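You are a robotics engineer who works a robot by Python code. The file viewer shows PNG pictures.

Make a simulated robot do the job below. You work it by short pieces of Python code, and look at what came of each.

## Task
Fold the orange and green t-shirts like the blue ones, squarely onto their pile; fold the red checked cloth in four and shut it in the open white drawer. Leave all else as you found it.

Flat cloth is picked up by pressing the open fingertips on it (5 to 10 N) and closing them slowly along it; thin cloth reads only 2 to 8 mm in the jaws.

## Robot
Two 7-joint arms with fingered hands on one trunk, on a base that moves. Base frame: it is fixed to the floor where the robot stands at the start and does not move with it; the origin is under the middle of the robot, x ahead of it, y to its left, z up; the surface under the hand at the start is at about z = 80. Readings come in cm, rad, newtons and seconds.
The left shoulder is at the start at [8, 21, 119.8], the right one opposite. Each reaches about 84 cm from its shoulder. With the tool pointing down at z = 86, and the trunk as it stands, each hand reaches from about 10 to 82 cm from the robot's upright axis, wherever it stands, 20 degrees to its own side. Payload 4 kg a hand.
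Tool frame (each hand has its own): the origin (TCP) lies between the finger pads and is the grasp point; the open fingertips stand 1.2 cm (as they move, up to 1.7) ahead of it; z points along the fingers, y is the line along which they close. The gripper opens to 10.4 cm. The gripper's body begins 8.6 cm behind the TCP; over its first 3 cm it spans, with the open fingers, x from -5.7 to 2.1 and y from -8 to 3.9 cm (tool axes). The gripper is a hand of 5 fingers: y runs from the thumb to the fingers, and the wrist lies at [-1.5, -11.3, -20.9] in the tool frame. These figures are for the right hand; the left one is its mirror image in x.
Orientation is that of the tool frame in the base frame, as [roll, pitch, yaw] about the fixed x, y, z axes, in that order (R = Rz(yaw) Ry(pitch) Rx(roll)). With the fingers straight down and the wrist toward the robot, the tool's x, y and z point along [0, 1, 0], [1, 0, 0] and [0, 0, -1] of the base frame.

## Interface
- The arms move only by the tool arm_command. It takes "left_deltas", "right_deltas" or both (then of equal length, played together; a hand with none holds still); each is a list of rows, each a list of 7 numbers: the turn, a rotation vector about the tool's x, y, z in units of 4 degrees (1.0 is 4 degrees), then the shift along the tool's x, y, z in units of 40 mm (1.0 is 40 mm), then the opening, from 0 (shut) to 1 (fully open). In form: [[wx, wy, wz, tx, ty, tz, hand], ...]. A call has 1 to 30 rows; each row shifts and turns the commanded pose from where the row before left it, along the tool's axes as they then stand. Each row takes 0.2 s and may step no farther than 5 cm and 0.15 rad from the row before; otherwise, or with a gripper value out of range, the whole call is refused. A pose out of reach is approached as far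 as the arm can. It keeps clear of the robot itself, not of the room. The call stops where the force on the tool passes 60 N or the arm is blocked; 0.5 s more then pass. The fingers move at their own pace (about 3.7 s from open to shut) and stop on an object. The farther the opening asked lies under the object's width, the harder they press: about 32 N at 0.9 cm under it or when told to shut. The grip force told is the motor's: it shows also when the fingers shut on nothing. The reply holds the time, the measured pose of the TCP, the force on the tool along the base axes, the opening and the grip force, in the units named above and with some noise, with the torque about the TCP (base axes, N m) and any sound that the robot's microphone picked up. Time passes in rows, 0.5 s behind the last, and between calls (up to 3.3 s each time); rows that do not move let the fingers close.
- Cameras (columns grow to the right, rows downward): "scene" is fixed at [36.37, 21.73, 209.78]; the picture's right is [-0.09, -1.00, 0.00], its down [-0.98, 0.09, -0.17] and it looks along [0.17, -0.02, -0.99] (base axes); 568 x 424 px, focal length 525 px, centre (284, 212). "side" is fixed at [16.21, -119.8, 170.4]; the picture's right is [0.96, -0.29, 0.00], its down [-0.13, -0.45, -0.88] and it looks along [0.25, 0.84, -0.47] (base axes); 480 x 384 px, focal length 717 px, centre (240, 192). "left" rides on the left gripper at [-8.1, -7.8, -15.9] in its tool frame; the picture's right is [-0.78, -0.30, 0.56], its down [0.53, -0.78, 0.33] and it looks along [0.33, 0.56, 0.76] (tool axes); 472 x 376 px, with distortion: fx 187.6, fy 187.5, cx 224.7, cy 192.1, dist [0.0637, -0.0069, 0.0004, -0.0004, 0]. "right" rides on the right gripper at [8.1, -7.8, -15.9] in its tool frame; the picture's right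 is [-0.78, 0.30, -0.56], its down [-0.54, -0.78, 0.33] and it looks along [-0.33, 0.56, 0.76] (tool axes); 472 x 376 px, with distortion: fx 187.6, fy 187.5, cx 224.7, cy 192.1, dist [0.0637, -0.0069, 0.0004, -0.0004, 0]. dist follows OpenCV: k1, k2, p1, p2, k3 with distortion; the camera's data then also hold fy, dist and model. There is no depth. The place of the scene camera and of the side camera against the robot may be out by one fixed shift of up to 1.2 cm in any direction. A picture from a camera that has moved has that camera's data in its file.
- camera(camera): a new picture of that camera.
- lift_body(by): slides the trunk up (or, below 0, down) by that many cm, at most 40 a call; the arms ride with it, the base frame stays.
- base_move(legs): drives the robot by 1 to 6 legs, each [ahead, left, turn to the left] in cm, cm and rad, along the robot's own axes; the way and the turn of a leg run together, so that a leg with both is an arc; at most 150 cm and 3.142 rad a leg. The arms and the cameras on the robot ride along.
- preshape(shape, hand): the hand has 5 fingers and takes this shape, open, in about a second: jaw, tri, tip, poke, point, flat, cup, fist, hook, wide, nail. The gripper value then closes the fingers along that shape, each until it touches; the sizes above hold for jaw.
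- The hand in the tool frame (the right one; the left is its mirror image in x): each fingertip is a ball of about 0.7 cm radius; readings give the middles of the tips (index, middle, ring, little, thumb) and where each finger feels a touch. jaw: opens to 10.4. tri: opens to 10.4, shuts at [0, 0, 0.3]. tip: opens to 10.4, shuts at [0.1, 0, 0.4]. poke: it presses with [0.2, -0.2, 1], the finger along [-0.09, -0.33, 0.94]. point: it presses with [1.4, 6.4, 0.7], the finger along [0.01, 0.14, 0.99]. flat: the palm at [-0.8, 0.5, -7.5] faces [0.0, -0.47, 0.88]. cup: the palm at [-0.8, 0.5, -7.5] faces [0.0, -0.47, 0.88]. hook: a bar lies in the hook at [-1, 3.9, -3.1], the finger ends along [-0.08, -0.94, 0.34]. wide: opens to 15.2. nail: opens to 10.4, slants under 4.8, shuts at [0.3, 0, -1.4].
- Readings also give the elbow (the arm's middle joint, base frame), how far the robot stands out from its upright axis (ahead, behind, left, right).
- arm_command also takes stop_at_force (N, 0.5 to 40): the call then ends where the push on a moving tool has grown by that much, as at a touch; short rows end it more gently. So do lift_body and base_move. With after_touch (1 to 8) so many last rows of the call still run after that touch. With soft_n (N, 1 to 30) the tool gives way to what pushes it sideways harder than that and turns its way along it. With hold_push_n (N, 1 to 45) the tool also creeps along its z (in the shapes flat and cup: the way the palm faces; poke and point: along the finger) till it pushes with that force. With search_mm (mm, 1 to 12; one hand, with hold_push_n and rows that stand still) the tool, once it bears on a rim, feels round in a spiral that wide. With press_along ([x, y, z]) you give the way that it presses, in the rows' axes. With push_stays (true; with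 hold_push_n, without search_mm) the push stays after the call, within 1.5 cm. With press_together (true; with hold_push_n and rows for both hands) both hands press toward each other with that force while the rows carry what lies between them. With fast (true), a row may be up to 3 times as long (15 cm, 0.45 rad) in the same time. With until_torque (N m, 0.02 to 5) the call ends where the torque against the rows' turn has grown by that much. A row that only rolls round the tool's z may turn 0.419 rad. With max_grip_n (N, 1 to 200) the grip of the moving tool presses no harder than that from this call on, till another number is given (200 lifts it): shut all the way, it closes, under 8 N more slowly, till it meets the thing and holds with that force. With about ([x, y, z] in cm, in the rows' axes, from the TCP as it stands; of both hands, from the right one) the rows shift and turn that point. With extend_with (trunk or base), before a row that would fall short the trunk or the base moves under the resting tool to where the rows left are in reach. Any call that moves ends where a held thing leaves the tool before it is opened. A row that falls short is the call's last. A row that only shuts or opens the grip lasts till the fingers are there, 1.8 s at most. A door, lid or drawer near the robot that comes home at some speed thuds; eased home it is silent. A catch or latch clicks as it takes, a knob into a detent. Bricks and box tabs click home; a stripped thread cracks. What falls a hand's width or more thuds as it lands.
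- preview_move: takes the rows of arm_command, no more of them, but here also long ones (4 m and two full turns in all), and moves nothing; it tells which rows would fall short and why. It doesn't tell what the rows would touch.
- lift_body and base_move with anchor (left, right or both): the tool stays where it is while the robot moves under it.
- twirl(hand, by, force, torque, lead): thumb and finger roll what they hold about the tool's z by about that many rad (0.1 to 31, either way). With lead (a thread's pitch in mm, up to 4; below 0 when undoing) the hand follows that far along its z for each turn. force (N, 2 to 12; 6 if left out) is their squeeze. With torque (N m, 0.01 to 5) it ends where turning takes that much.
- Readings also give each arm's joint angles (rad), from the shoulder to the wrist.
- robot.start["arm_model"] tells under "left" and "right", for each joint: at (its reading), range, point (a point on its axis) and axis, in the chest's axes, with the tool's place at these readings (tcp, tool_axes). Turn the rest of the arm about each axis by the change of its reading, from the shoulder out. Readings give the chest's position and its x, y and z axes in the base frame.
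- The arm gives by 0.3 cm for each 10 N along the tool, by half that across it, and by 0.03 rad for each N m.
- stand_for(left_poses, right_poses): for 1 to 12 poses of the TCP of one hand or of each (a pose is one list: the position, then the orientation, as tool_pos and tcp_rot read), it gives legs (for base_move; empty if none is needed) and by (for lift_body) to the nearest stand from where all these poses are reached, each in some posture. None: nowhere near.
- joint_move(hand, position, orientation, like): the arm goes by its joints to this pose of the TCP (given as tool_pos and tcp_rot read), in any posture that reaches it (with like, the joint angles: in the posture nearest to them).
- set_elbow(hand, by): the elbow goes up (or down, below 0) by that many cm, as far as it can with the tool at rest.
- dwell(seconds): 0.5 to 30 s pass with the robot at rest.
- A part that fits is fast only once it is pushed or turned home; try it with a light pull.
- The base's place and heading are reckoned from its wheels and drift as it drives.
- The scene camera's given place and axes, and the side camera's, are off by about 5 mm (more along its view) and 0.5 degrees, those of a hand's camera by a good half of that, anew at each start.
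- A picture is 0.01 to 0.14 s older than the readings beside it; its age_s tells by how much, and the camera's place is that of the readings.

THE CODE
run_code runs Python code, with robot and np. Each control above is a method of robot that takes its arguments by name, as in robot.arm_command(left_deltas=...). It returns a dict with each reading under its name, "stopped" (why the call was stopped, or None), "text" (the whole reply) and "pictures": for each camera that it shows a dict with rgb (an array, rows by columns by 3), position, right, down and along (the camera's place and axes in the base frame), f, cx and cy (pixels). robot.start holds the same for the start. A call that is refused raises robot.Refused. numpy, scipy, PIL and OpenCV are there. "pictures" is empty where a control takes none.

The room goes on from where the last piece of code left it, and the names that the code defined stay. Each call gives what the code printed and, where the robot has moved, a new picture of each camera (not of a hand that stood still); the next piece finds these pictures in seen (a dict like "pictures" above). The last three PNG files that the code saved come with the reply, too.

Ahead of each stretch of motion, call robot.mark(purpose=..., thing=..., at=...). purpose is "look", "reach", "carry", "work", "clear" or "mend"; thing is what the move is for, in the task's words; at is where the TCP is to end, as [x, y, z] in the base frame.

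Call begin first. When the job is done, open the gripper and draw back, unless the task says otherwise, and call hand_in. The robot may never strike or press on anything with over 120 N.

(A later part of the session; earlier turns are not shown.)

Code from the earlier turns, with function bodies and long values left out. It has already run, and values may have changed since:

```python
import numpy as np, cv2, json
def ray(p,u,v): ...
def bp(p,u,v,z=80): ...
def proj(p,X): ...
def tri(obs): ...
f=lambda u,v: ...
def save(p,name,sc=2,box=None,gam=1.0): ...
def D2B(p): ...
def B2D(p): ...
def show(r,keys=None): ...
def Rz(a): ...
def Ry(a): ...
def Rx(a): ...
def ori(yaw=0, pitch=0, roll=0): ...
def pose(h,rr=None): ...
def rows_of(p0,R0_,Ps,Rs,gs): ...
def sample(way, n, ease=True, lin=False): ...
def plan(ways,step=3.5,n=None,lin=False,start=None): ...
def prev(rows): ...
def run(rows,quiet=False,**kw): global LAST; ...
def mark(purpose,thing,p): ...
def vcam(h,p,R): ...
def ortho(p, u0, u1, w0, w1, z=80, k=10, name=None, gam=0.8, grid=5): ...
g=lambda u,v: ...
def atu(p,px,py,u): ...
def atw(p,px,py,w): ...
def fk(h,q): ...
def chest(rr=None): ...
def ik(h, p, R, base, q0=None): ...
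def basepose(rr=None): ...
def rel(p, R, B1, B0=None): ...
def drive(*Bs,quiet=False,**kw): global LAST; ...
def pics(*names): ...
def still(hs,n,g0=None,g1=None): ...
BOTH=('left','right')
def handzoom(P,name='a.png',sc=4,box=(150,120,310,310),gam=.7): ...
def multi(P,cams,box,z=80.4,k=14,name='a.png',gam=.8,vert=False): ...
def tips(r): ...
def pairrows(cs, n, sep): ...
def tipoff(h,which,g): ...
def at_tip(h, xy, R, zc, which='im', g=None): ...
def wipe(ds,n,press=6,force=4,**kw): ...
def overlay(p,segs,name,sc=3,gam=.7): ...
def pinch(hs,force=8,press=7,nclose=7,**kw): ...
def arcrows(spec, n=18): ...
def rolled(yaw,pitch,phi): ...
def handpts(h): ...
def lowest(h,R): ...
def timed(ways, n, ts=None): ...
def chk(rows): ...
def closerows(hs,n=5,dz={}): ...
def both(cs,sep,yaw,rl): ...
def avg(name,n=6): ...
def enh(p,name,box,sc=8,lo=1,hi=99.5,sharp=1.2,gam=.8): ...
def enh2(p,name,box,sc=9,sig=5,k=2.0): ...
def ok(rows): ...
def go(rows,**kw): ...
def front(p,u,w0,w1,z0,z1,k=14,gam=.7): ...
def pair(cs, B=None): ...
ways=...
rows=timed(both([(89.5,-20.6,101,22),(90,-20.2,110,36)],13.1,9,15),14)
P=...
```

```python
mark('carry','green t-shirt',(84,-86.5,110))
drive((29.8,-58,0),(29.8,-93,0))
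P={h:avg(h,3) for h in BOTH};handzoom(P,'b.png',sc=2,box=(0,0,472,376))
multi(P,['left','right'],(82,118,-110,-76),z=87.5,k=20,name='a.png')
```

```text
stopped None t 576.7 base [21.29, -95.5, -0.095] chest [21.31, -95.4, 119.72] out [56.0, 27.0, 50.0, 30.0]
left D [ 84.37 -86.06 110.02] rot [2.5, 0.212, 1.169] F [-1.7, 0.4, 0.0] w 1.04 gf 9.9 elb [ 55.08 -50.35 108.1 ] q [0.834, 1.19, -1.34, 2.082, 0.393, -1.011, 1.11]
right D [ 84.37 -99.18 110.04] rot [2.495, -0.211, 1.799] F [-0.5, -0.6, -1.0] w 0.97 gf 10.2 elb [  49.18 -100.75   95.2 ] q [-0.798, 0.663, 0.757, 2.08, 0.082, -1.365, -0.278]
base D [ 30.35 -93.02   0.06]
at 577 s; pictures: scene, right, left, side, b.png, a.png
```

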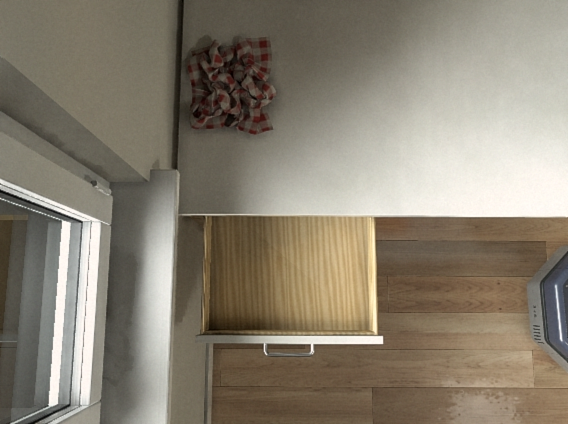

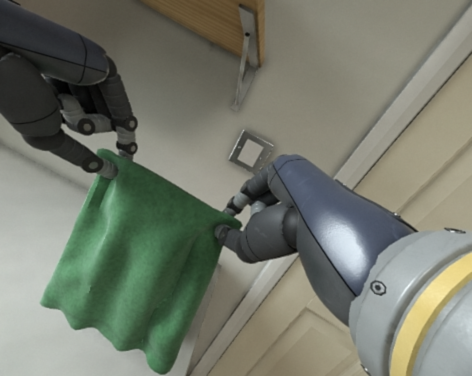

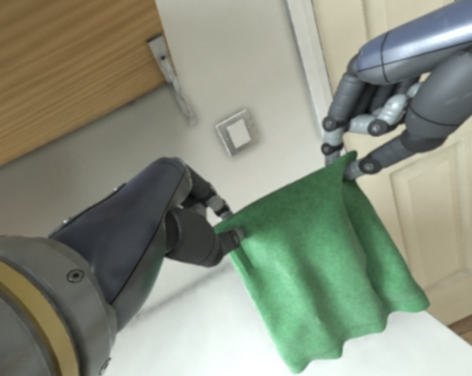

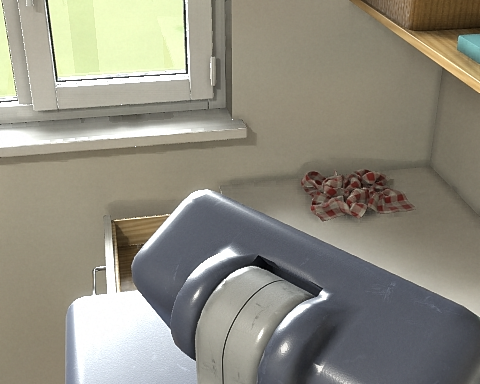

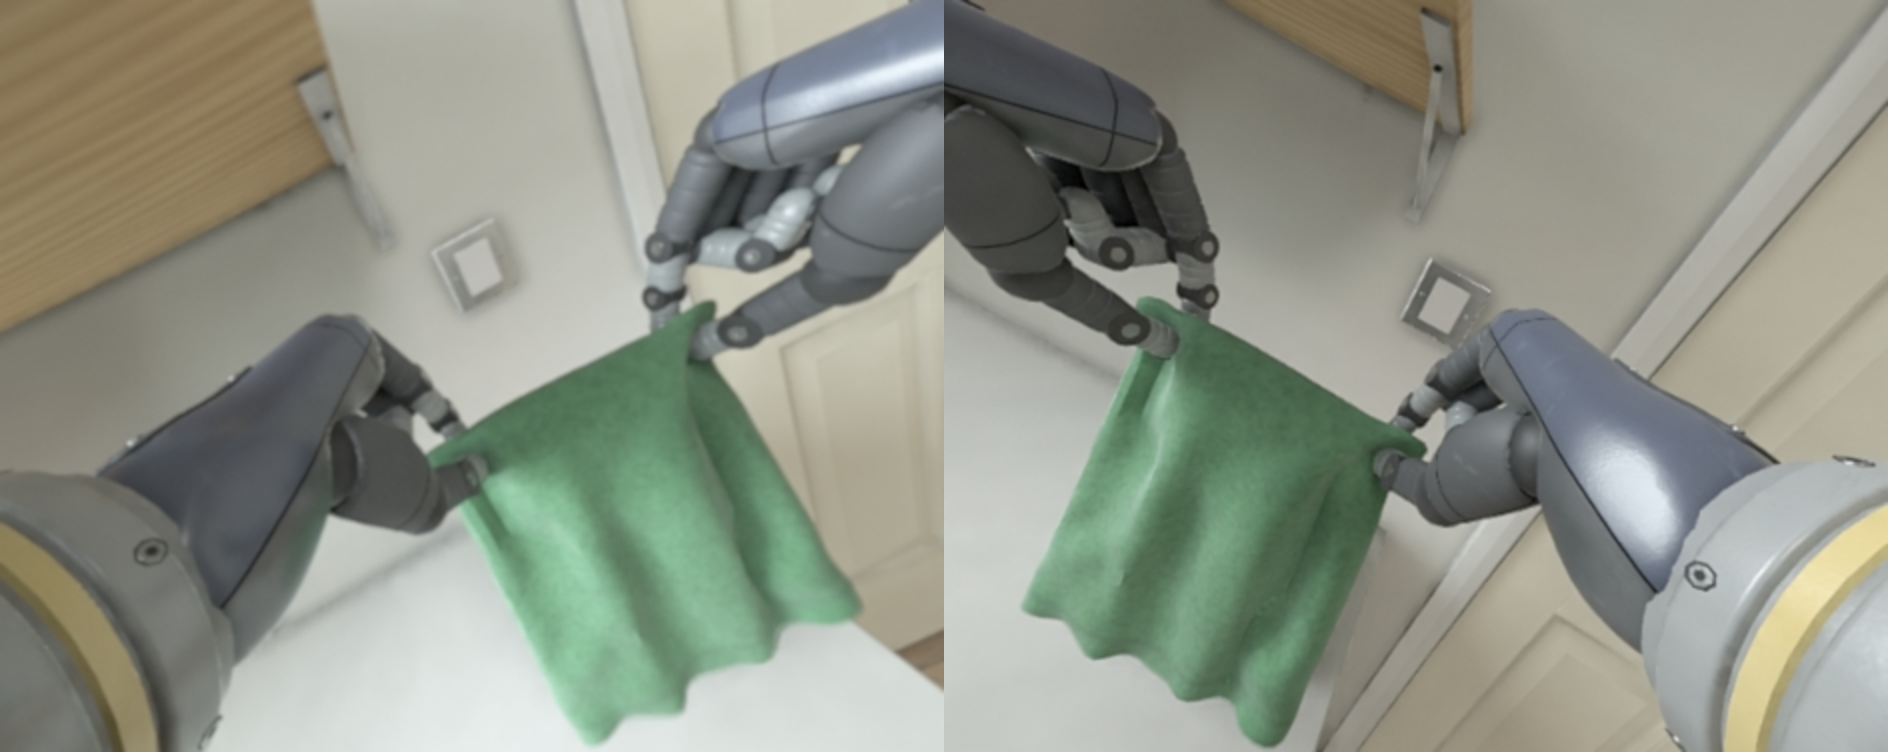

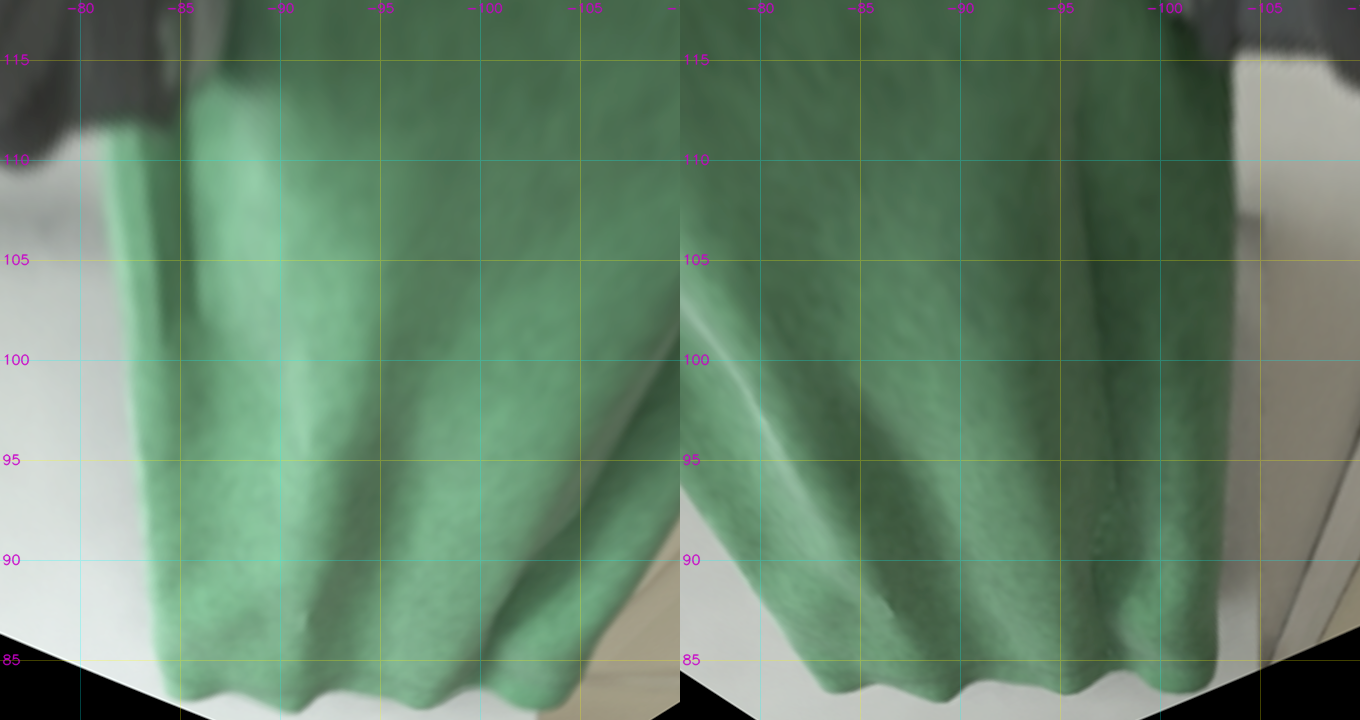

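```python
L,Rr=P['left'],P['right']
save(L,'a.png',8,(180,85,280,170));save(Rr,'b.png',8,(205,85,305,185))
for nm,a,b in(('bottom L',(298,373),(41.5,305)),('bottom R',(424,310),(163,373)),('b2',(337,357),(78,329)),('b3',(381,330),(122,350))):
    X,e=tri([(L,*a),(Rr,*b)]);print(nm,B2D(X),e)
print(B2D(bp(L,428,312,80)),B2D(bp(L,471,345,80)))
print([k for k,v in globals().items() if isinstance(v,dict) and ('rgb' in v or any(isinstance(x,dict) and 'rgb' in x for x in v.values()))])
```

```text
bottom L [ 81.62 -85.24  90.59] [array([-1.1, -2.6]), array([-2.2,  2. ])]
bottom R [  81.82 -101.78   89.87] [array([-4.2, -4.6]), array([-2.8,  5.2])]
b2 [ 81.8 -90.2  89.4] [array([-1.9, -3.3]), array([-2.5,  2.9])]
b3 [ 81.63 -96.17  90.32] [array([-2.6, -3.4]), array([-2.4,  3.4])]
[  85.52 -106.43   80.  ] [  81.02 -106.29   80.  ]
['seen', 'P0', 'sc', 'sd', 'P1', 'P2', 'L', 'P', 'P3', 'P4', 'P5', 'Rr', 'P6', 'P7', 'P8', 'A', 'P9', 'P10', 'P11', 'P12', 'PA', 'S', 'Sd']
at 577 s; pictures: a.png, b.png
```

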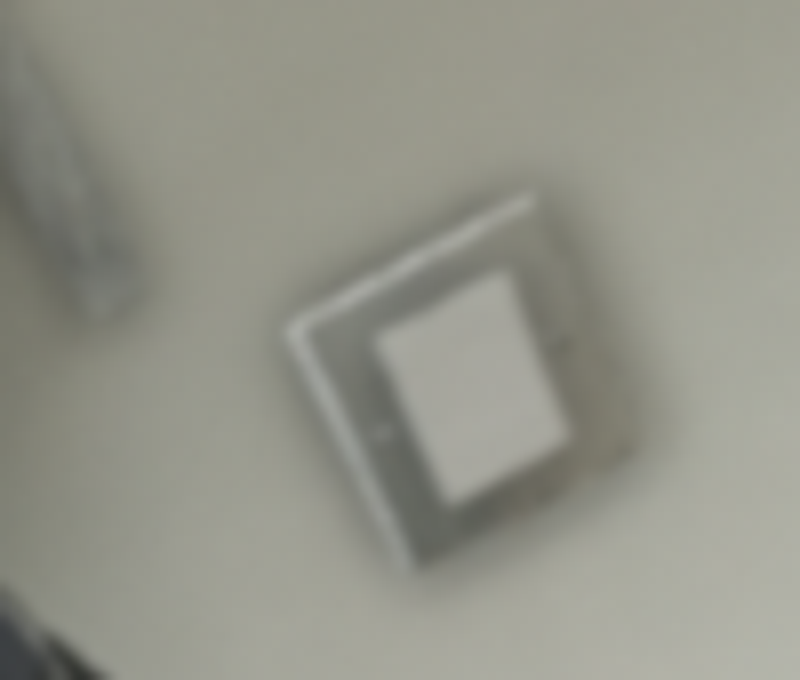

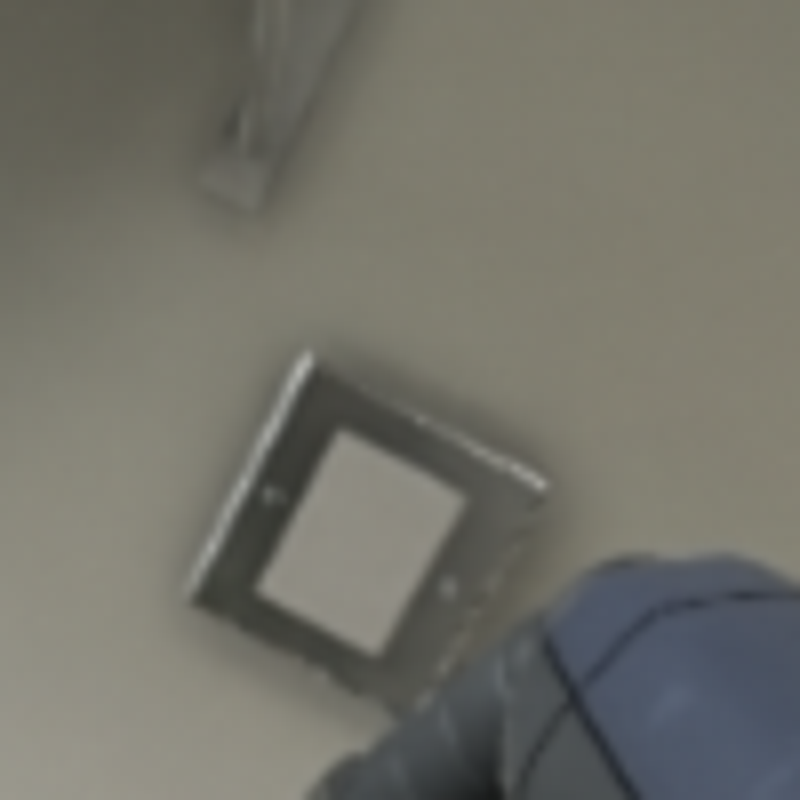

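```python
for a,b in(((375,340),(340,428)),((510,270),(468,498)),((572,435),(375,657)),((450,508),(255,592))):
    X,e=tri([(L,180+a[0]/8-.5,85+a[1]/8-.5),(Rr,205+b[0]/8-.5,85+b[1]/8-.5)]);print(B2D(X),e)
for k in ['P1','P2','P3','P4','P5','P6','P7','P8','A','P9','P10','P11','P12','PA']:
    v=globals()[k]
    if 'rgb' in v: print(k,np.round(B2D(v['position'])))
    else: print(k,{c:np.round(B2D(v[c]['position'])).tolist() for c in v if c in BOTH})
```

```text
[112.14 -95.71 117.26] [array([-0.4, -1.1]), array([-0.6,  1. ])]
[111.36 -99.83 117.23] [array([-0.5, -1.3]), array([-0.8,  1.1])]
[112.06 -99.78 112.15] [array([-0.3, -0.7]), array([-0.4,  0.6])]
[112.63 -95.69 111.98] [array([-0.4, -0.9]), array([-0.6,  0.9])]
P1 {'left': [78.0, -6.0, 107.0], 'right': [57.0, -31.0, 108.0]}
P2 {'right': [63.0, -40.0, 125.0]}
P3 {'right': [58.0, -41.0, 125.0], 'left': [51.0, -25.0, 125.0]}
P4 {'left': [32.0, -7.0, 125.0], 'right': [35.0, -24.0, 125.0]}
P5 {'right': [82.0, -25.0, 105.0], 'left': [77.0, -10.0, 105.0]}
P6 {'left': [82.0, -3.0, 111.0], 'right': [86.0, -38.0, 111.0]}
P7 {'left': [92.0, -17.0, 99.0], 'right': [93.0, -34.0, 99.0]}
P8 {'left': [77.0, -7.0, 112.0], 'right': [78.0, -44.0, 112.0]}
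A {'left': [80.0, 7.0, 97.0]}
P9 {'left': [60.0, -19.0, 122.0], 'right': [60.0, -31.0, 123.0]}
P10 {'left': [64.0, -4.0, 108.0], 'right': [63.0, -43.0, 108.0]}
P11 {'left': [55.0, -27.0, 110.0], 'right': [80.0, -34.0, 107.0]}
P12 {'left': [63.0, -19.0, 106.0], 'right': [83.0, -26.0, 107.0]}
PA {'left': [71.0, -68.0, 119.0], 'right': [71.0, -75.0, 119.0]}
at 577 s; pictures: none, as the robot has not moved
```

```python
mark('carry','green t-shirt',(109,-86.6,110))
rows=timed(both([(97,-93,110.8,40),(109,-93.2,110,42)],13.1,9,15),14)
r=go(rows)
P={h:avg(h,3) for h in BOTH};handzoom(P,'b.png',sc=2,box=(0,0,472,376))
multi(P,['left','right'],(82,118,-110,-76),z=86,k=20,name='a.png')
```

```text
stopped None t 580.8 base [21.29, -95.53, -0.095] chest [21.44, -95.67, 119.68] out [81.0, 27.0, 42.0, 29.0]
left D [109.09 -86.88 110.08] rot [2.392, 0.187, 1.141] F [-2.8, -0.5, -0.5] w 1.03 gf 9.7 elb [ 64.34 -58.9  114.2 ] q [0.398, 1.401, -1.351, 1.012, 0.628, -0.337, 0.876]
right D [ 108.95 -100.03  110.03] rot [2.391, -0.192, 1.807] F [-1.4, 1.3, -0.7] w 0.97 gf 9.7 elb [  61.77 -103.16  104.8 ] q [-0.387, 1.103, 0.667, 1.033, 0.229, -0.792, -0.606]
at 581 s; pictures: scene, right, left, side, b.png, a.png
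```

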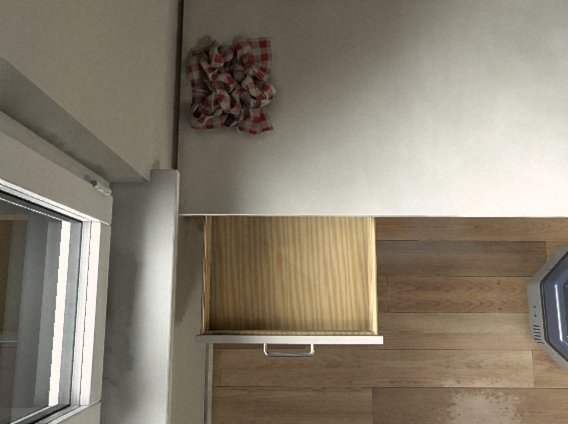

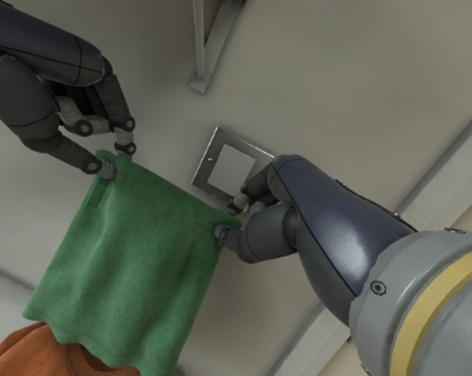

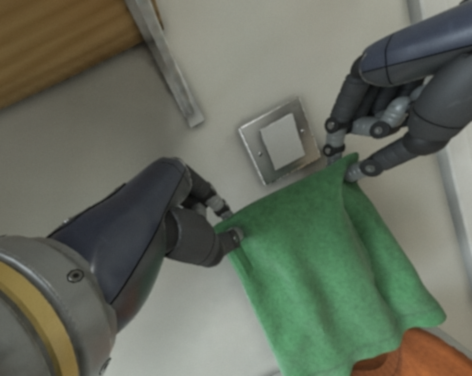

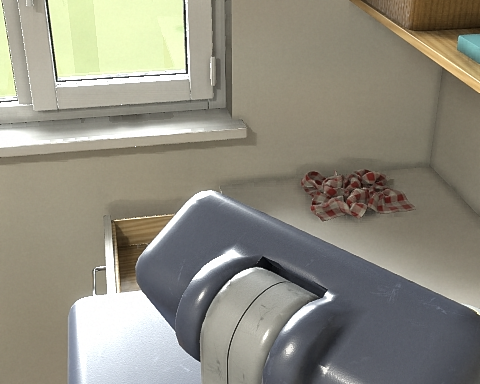

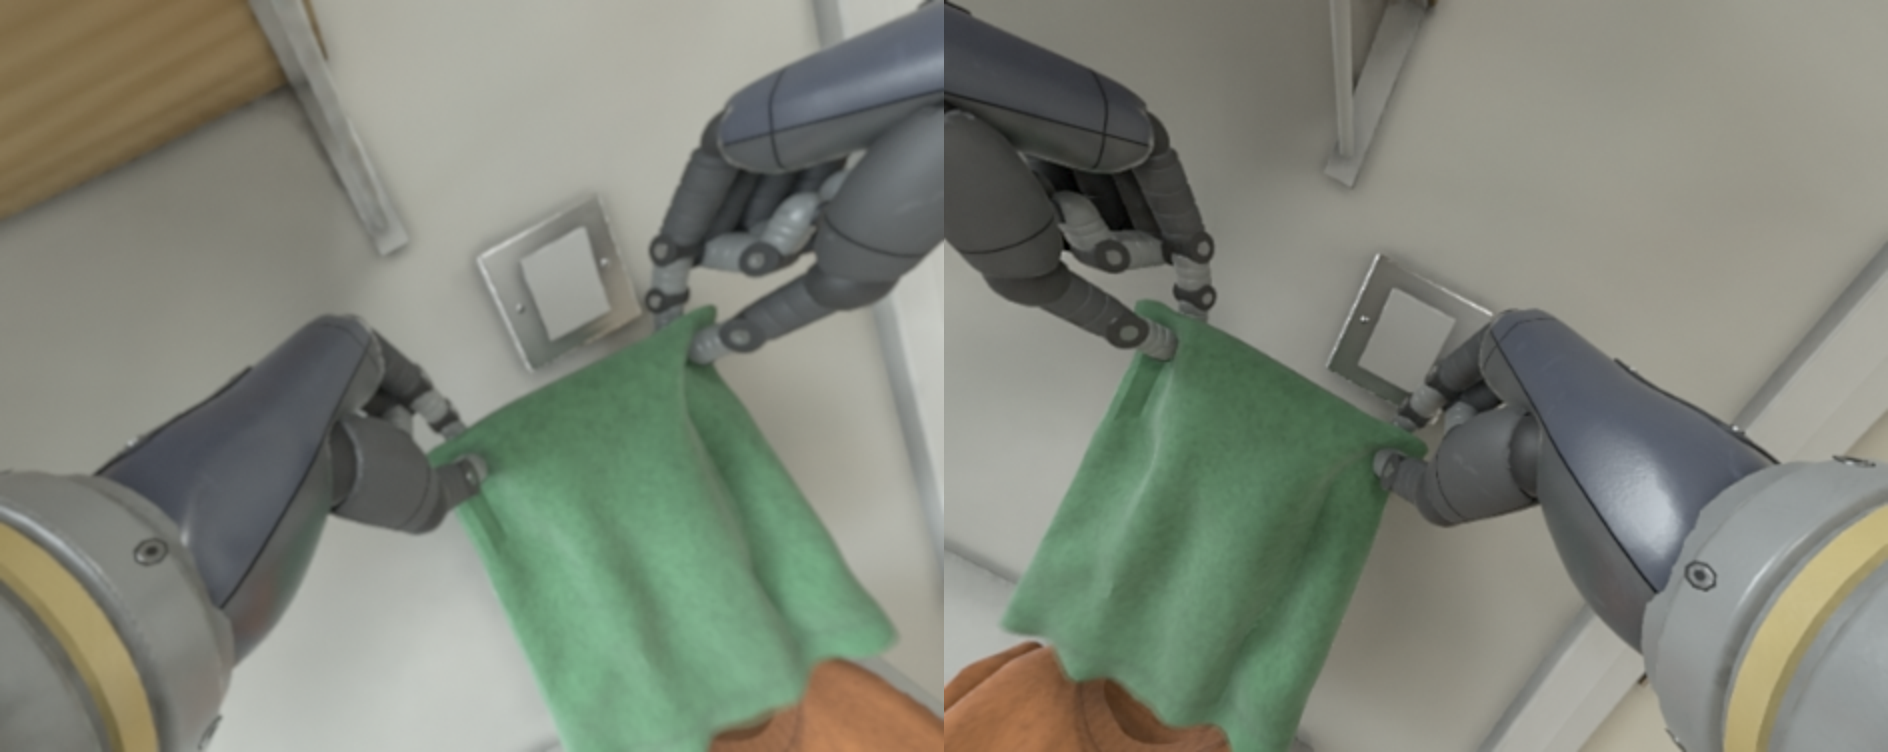

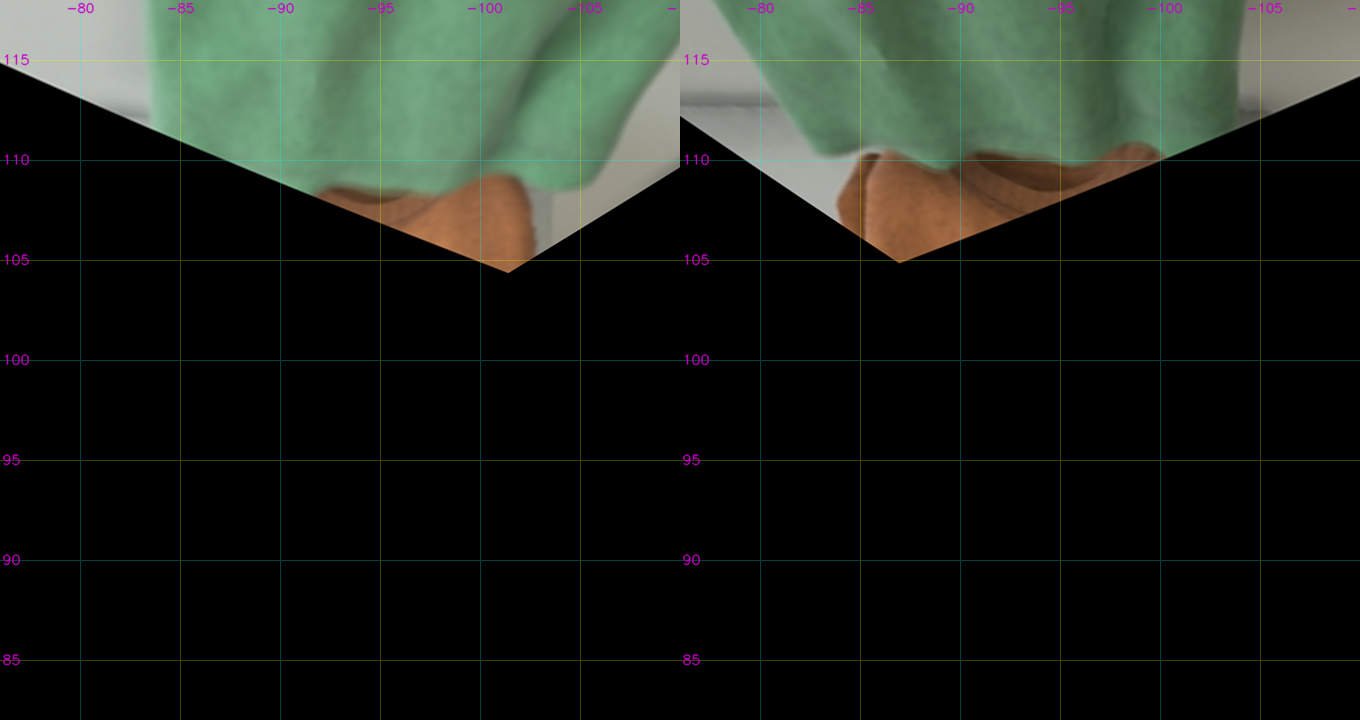

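```python
mark('carry','green t-shirt',(107.3,-86.8,102.4))
rows=timed(both([(112.1,-93.4,108.3,42),(112.1,-93.4,106.2,42),(110.7,-93.4,104.5,42),(107.3,-93.4,102.2,42)],13.1,9,15),14)
r=go(rows)
P={h:avg(h,3) for h in BOTH};handzoom(P,'b.png',sc=2,box=(0,0,472,376))
multi(P,['left','right'],(92,118,-110,-76),z=86.5,k=20,name='a.png')
```

```text
stopped None t 584.8 base [21.29, -95.53, -0.095] chest [21.41, -95.67, 119.74] out [79.0, 27.0, 41.0, 30.0]
left D [107.19 -86.86 102.19] rot [2.391, 0.197, 1.14] F [-2.6, -0.6, -0.9] w 1.03 gf 9.6 elb [ 61.73 -59.96 106.  ] q [0.403, 1.121, -1.189, 1.061, 0.386, -0.302, 0.813]
right D [107.35 -99.94 102.16] rot [2.39, -0.2, 1.813] F [-0.7, -0.1, 0.4] w 0.98 gf 10.0 elb [  58.7  -103.55  100.6 ] q [-0.417, 0.93, 0.702, 1.059, 0.415, -0.7, -0.752]
at 586 s; pictures: scene, right, left, side, b.png, a.png
```

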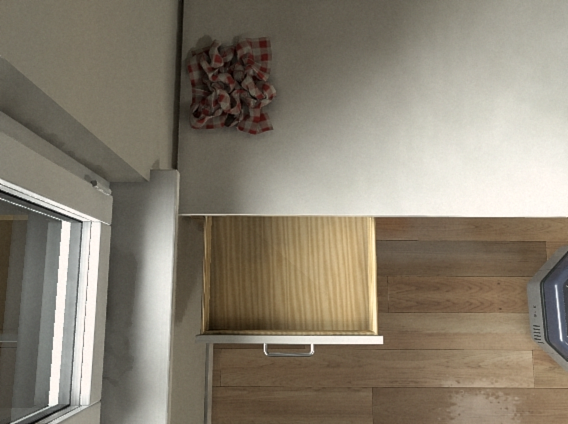

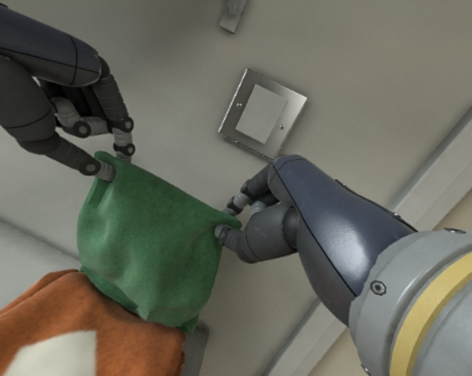

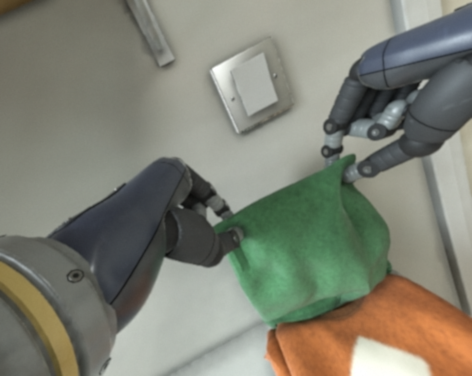

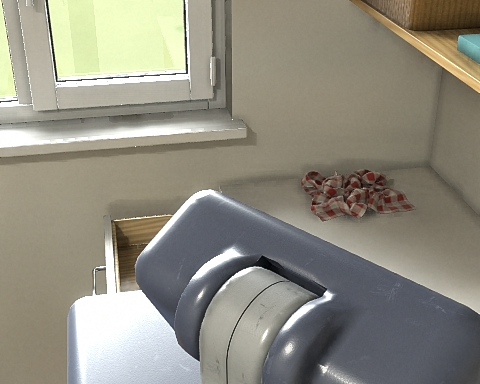

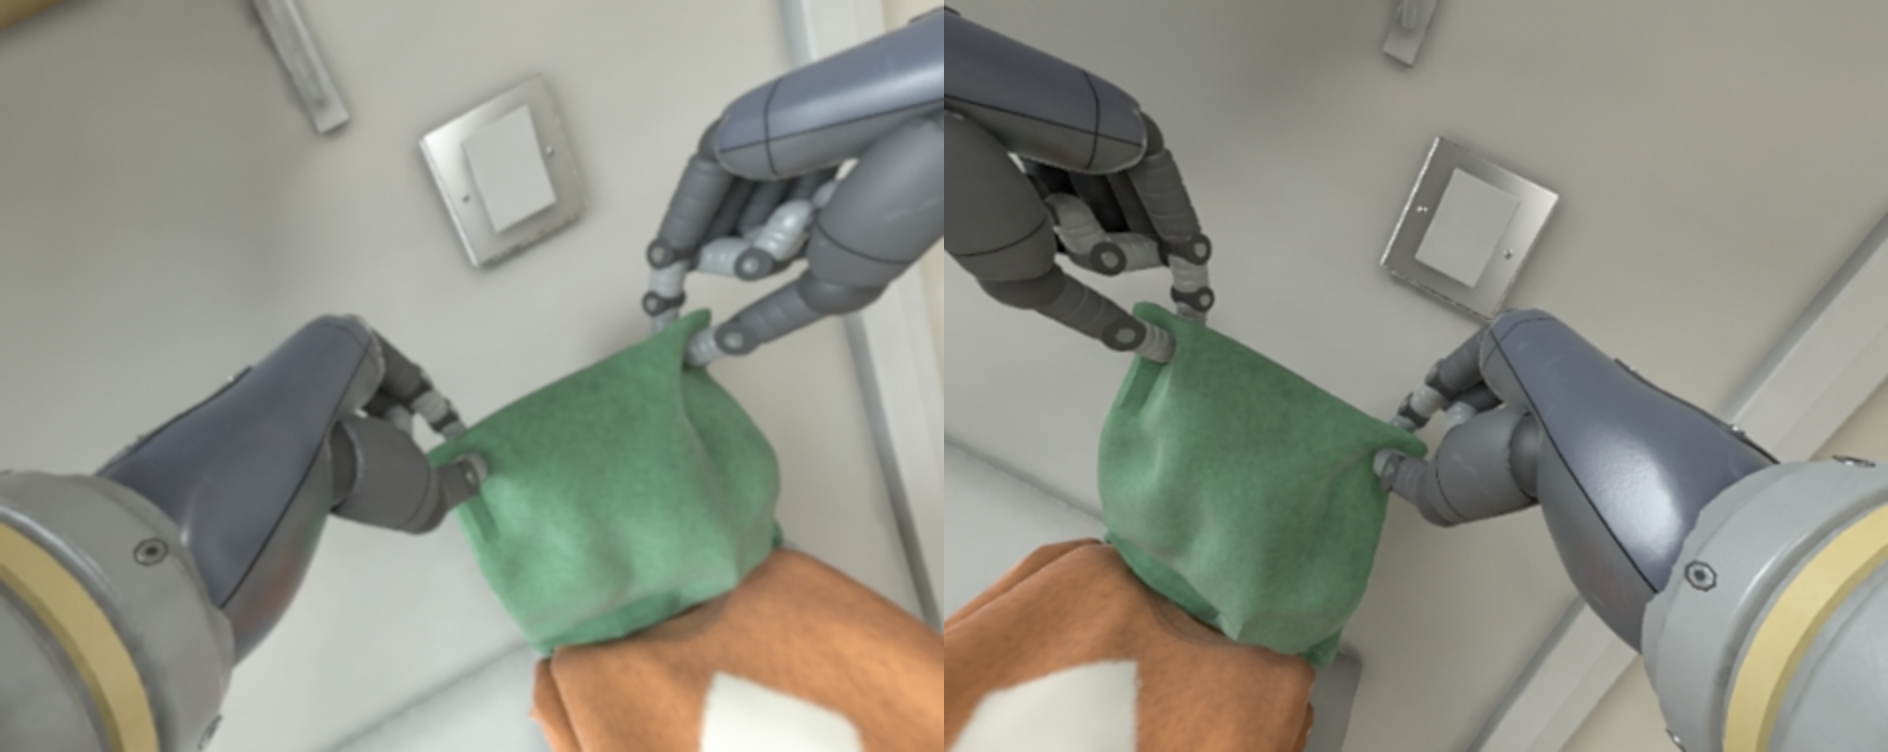

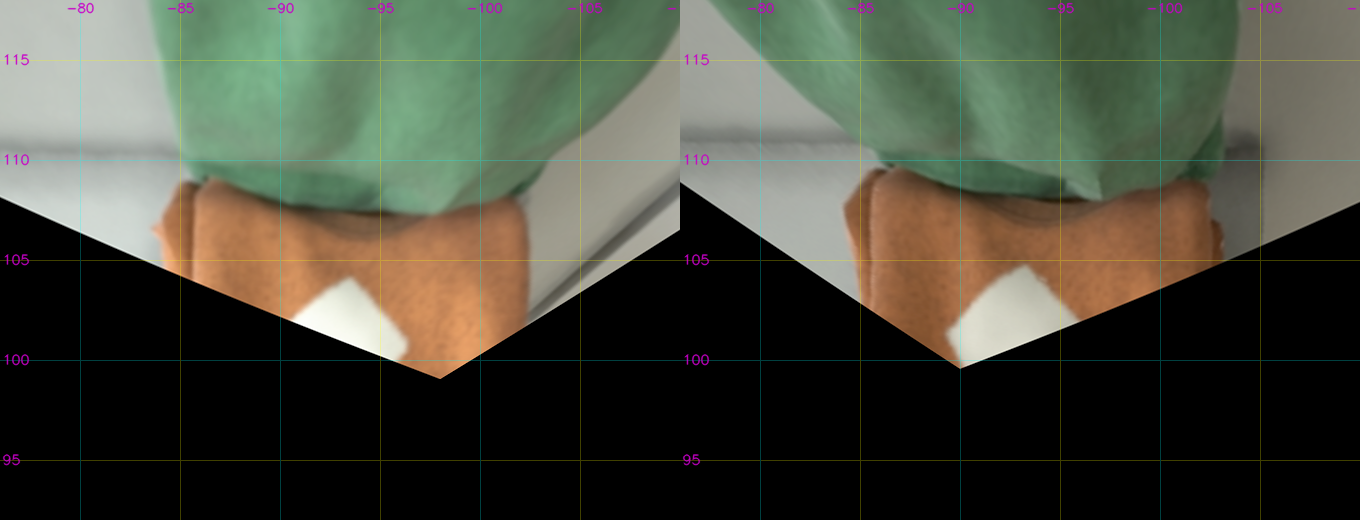

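```python
mark('carry','green t-shirt',(93,-86.8,91))
rows=timed(both([(102.3,-93.4,99,42),(97.3,-93.4,95,42),(93.2,-93.4,91.3,42)],13.1,9,15),13)
r=go(rows)
P={h:avg(h,3) for h in BOTH};handzoom(P,'b.png',sc=2,box=(0,0,472,376))
multi(P,['left','right'],(82,118,-110,-76),z=87,k=20,name='a.png')
```

```text
stopped None t 589.1 base [21.29, -95.53, -0.095] chest [21.28, -95.67, 119.7] out [65.0, 27.0, 40.0, 30.0]
left D [ 93.27 -86.88  91.31] rot [2.391, 0.196, 1.141] F [-1.1, 0.3, -0.3] w 1.03 gf 10.1 elb [ 47.56 -60.92  93.5 ] q [0.733, 0.531, -1.251, 1.513, -0.019, -0.321, 0.726]
right D [ 93.26 -99.84  91.35] rot [2.393, -0.191, 1.812] F [0.1, -0.1, 0.6] w 0.98 gf 10.0 elb [  43.8 -107.5   91. ] q [-0.712, 0.34, 0.77, 1.522, 0.654, -0.574, -0.695]
at 589 s; pictures: scene, right, left, side, b.png, a.png
```

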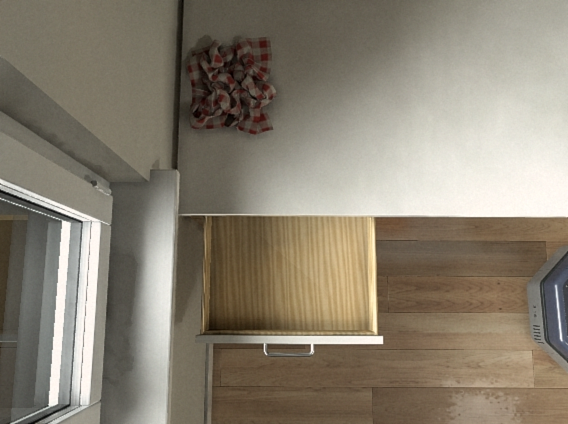

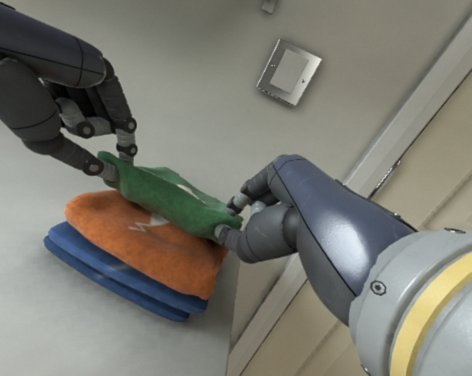

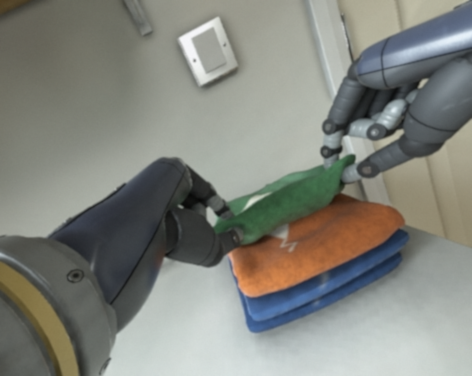

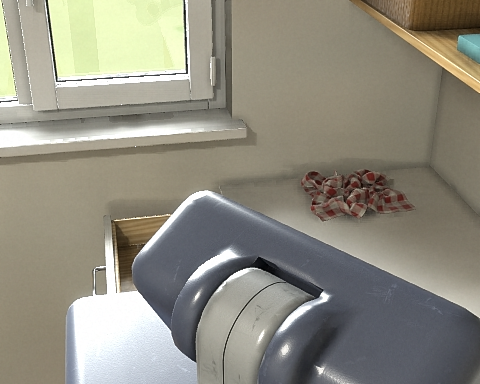

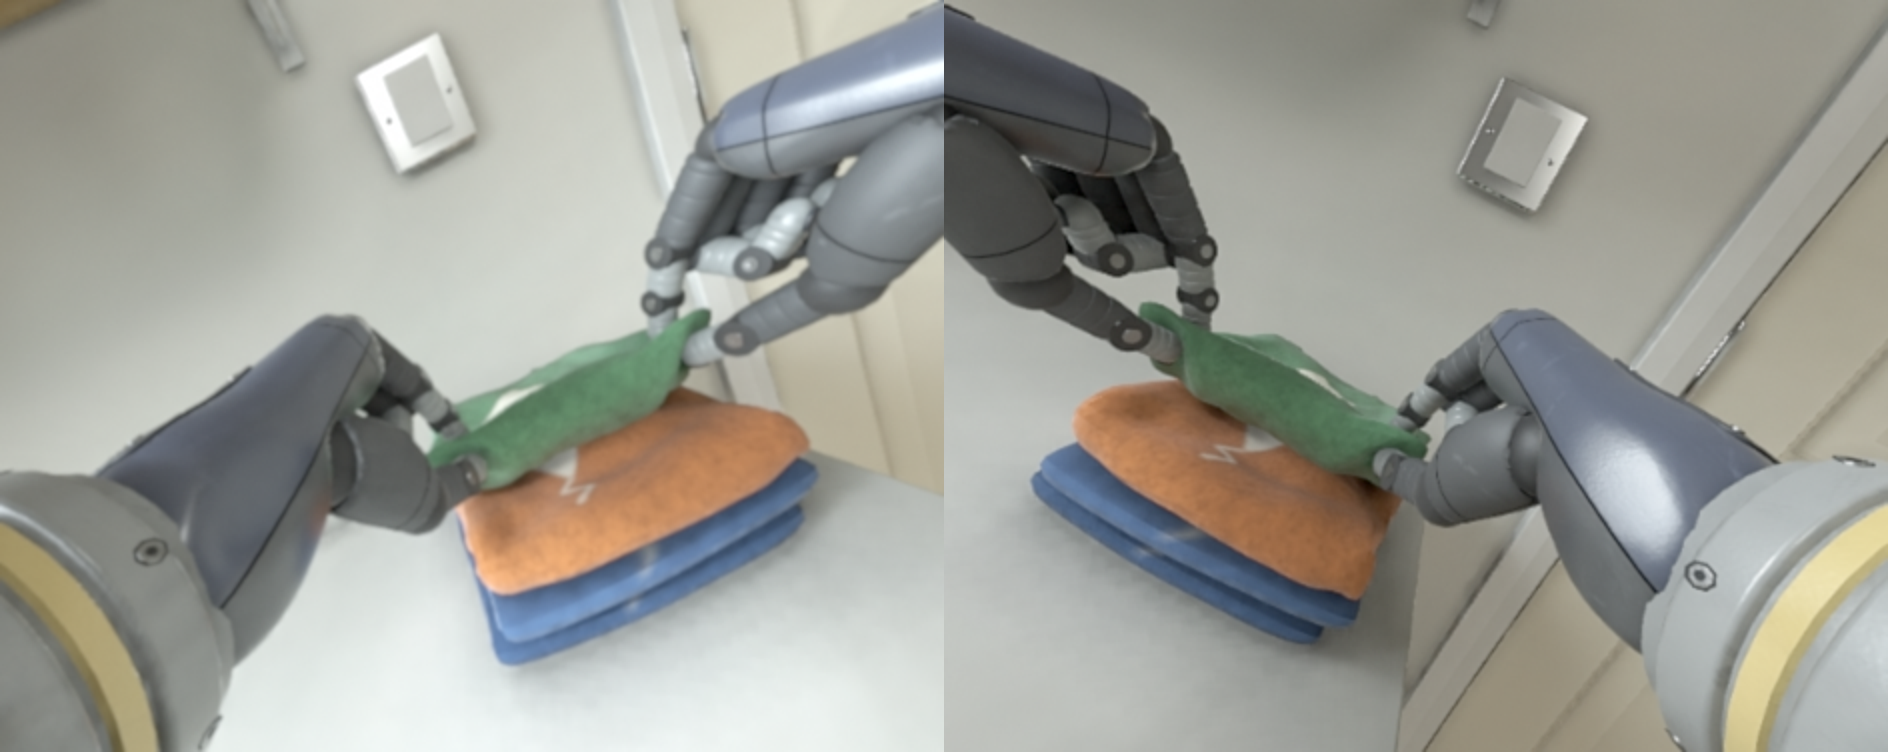

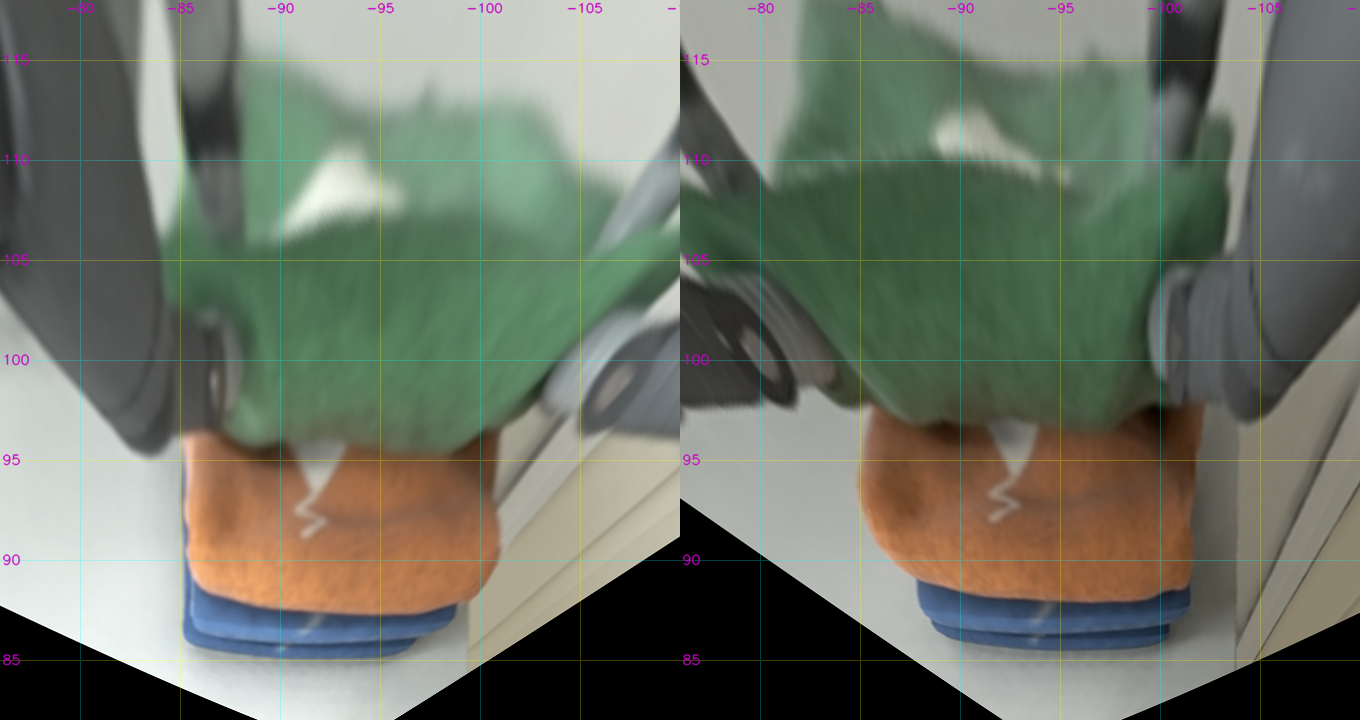

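```python
mark('carry','green t-shirt',(91.6,-86.8,90.2))
rows=timed(both([(91.6,-93.3,90.2,42)],13.1,9,15),4)
for h in BOTH: rows[h]+=[[0,0,0,0,0,0,g] for g in (0.08,0.16,0.22,0.22,0.22)]
go(rows,quiet=True)
mark('clear','green t-shirt',(85,-85,101))
rows=timed(both([(89,-93.3,90.0,42),(86,-93.3,90.5,42)],13.1,9,15),5)
go(rows,quiet=True)
rows=timed(both([(85,-93.3,95,32),(91,-93.3,103,18)],22,4,8),12)
r=go(rows)
P={h:avg(h,4) for h in BOTH};handzoom(P,'b.png',sc=2,box=(0,0,472,376))
multi(P,['left','right'],(82,118,-110,-76),z=89,k=20,name='a.png')
```

```text
stopped None t 596.3 base [21.29, -95.53, -0.095] chest [21.31, -95.64, 119.72] out [64.0, 27.0, 44.0, 30.0]
left D [ 90.99 -82.33 103.02] rot [2.821, 0.129, 1.355] F [-1.3, -1.7, -0.4] w 2.25 gf 0.0 elb [ 57.84 -57.12 103.  ] q [0.578, 1.012, -1.031, 1.717, 0.485, -1.269, 0.702]
right D [  91.01 -104.26  102.99] rot [2.823, -0.129, 1.591] F [-0.9, -0.2, -3.0] w 2.14 gf 0.0 elb [  54.31 -100.76   98.2 ] q [-0.628, 0.824, 0.702, 1.723, -0.201, -1.421, -0.276]
at 596 s; pictures: scene, right, left, side, b.png, a.png
```

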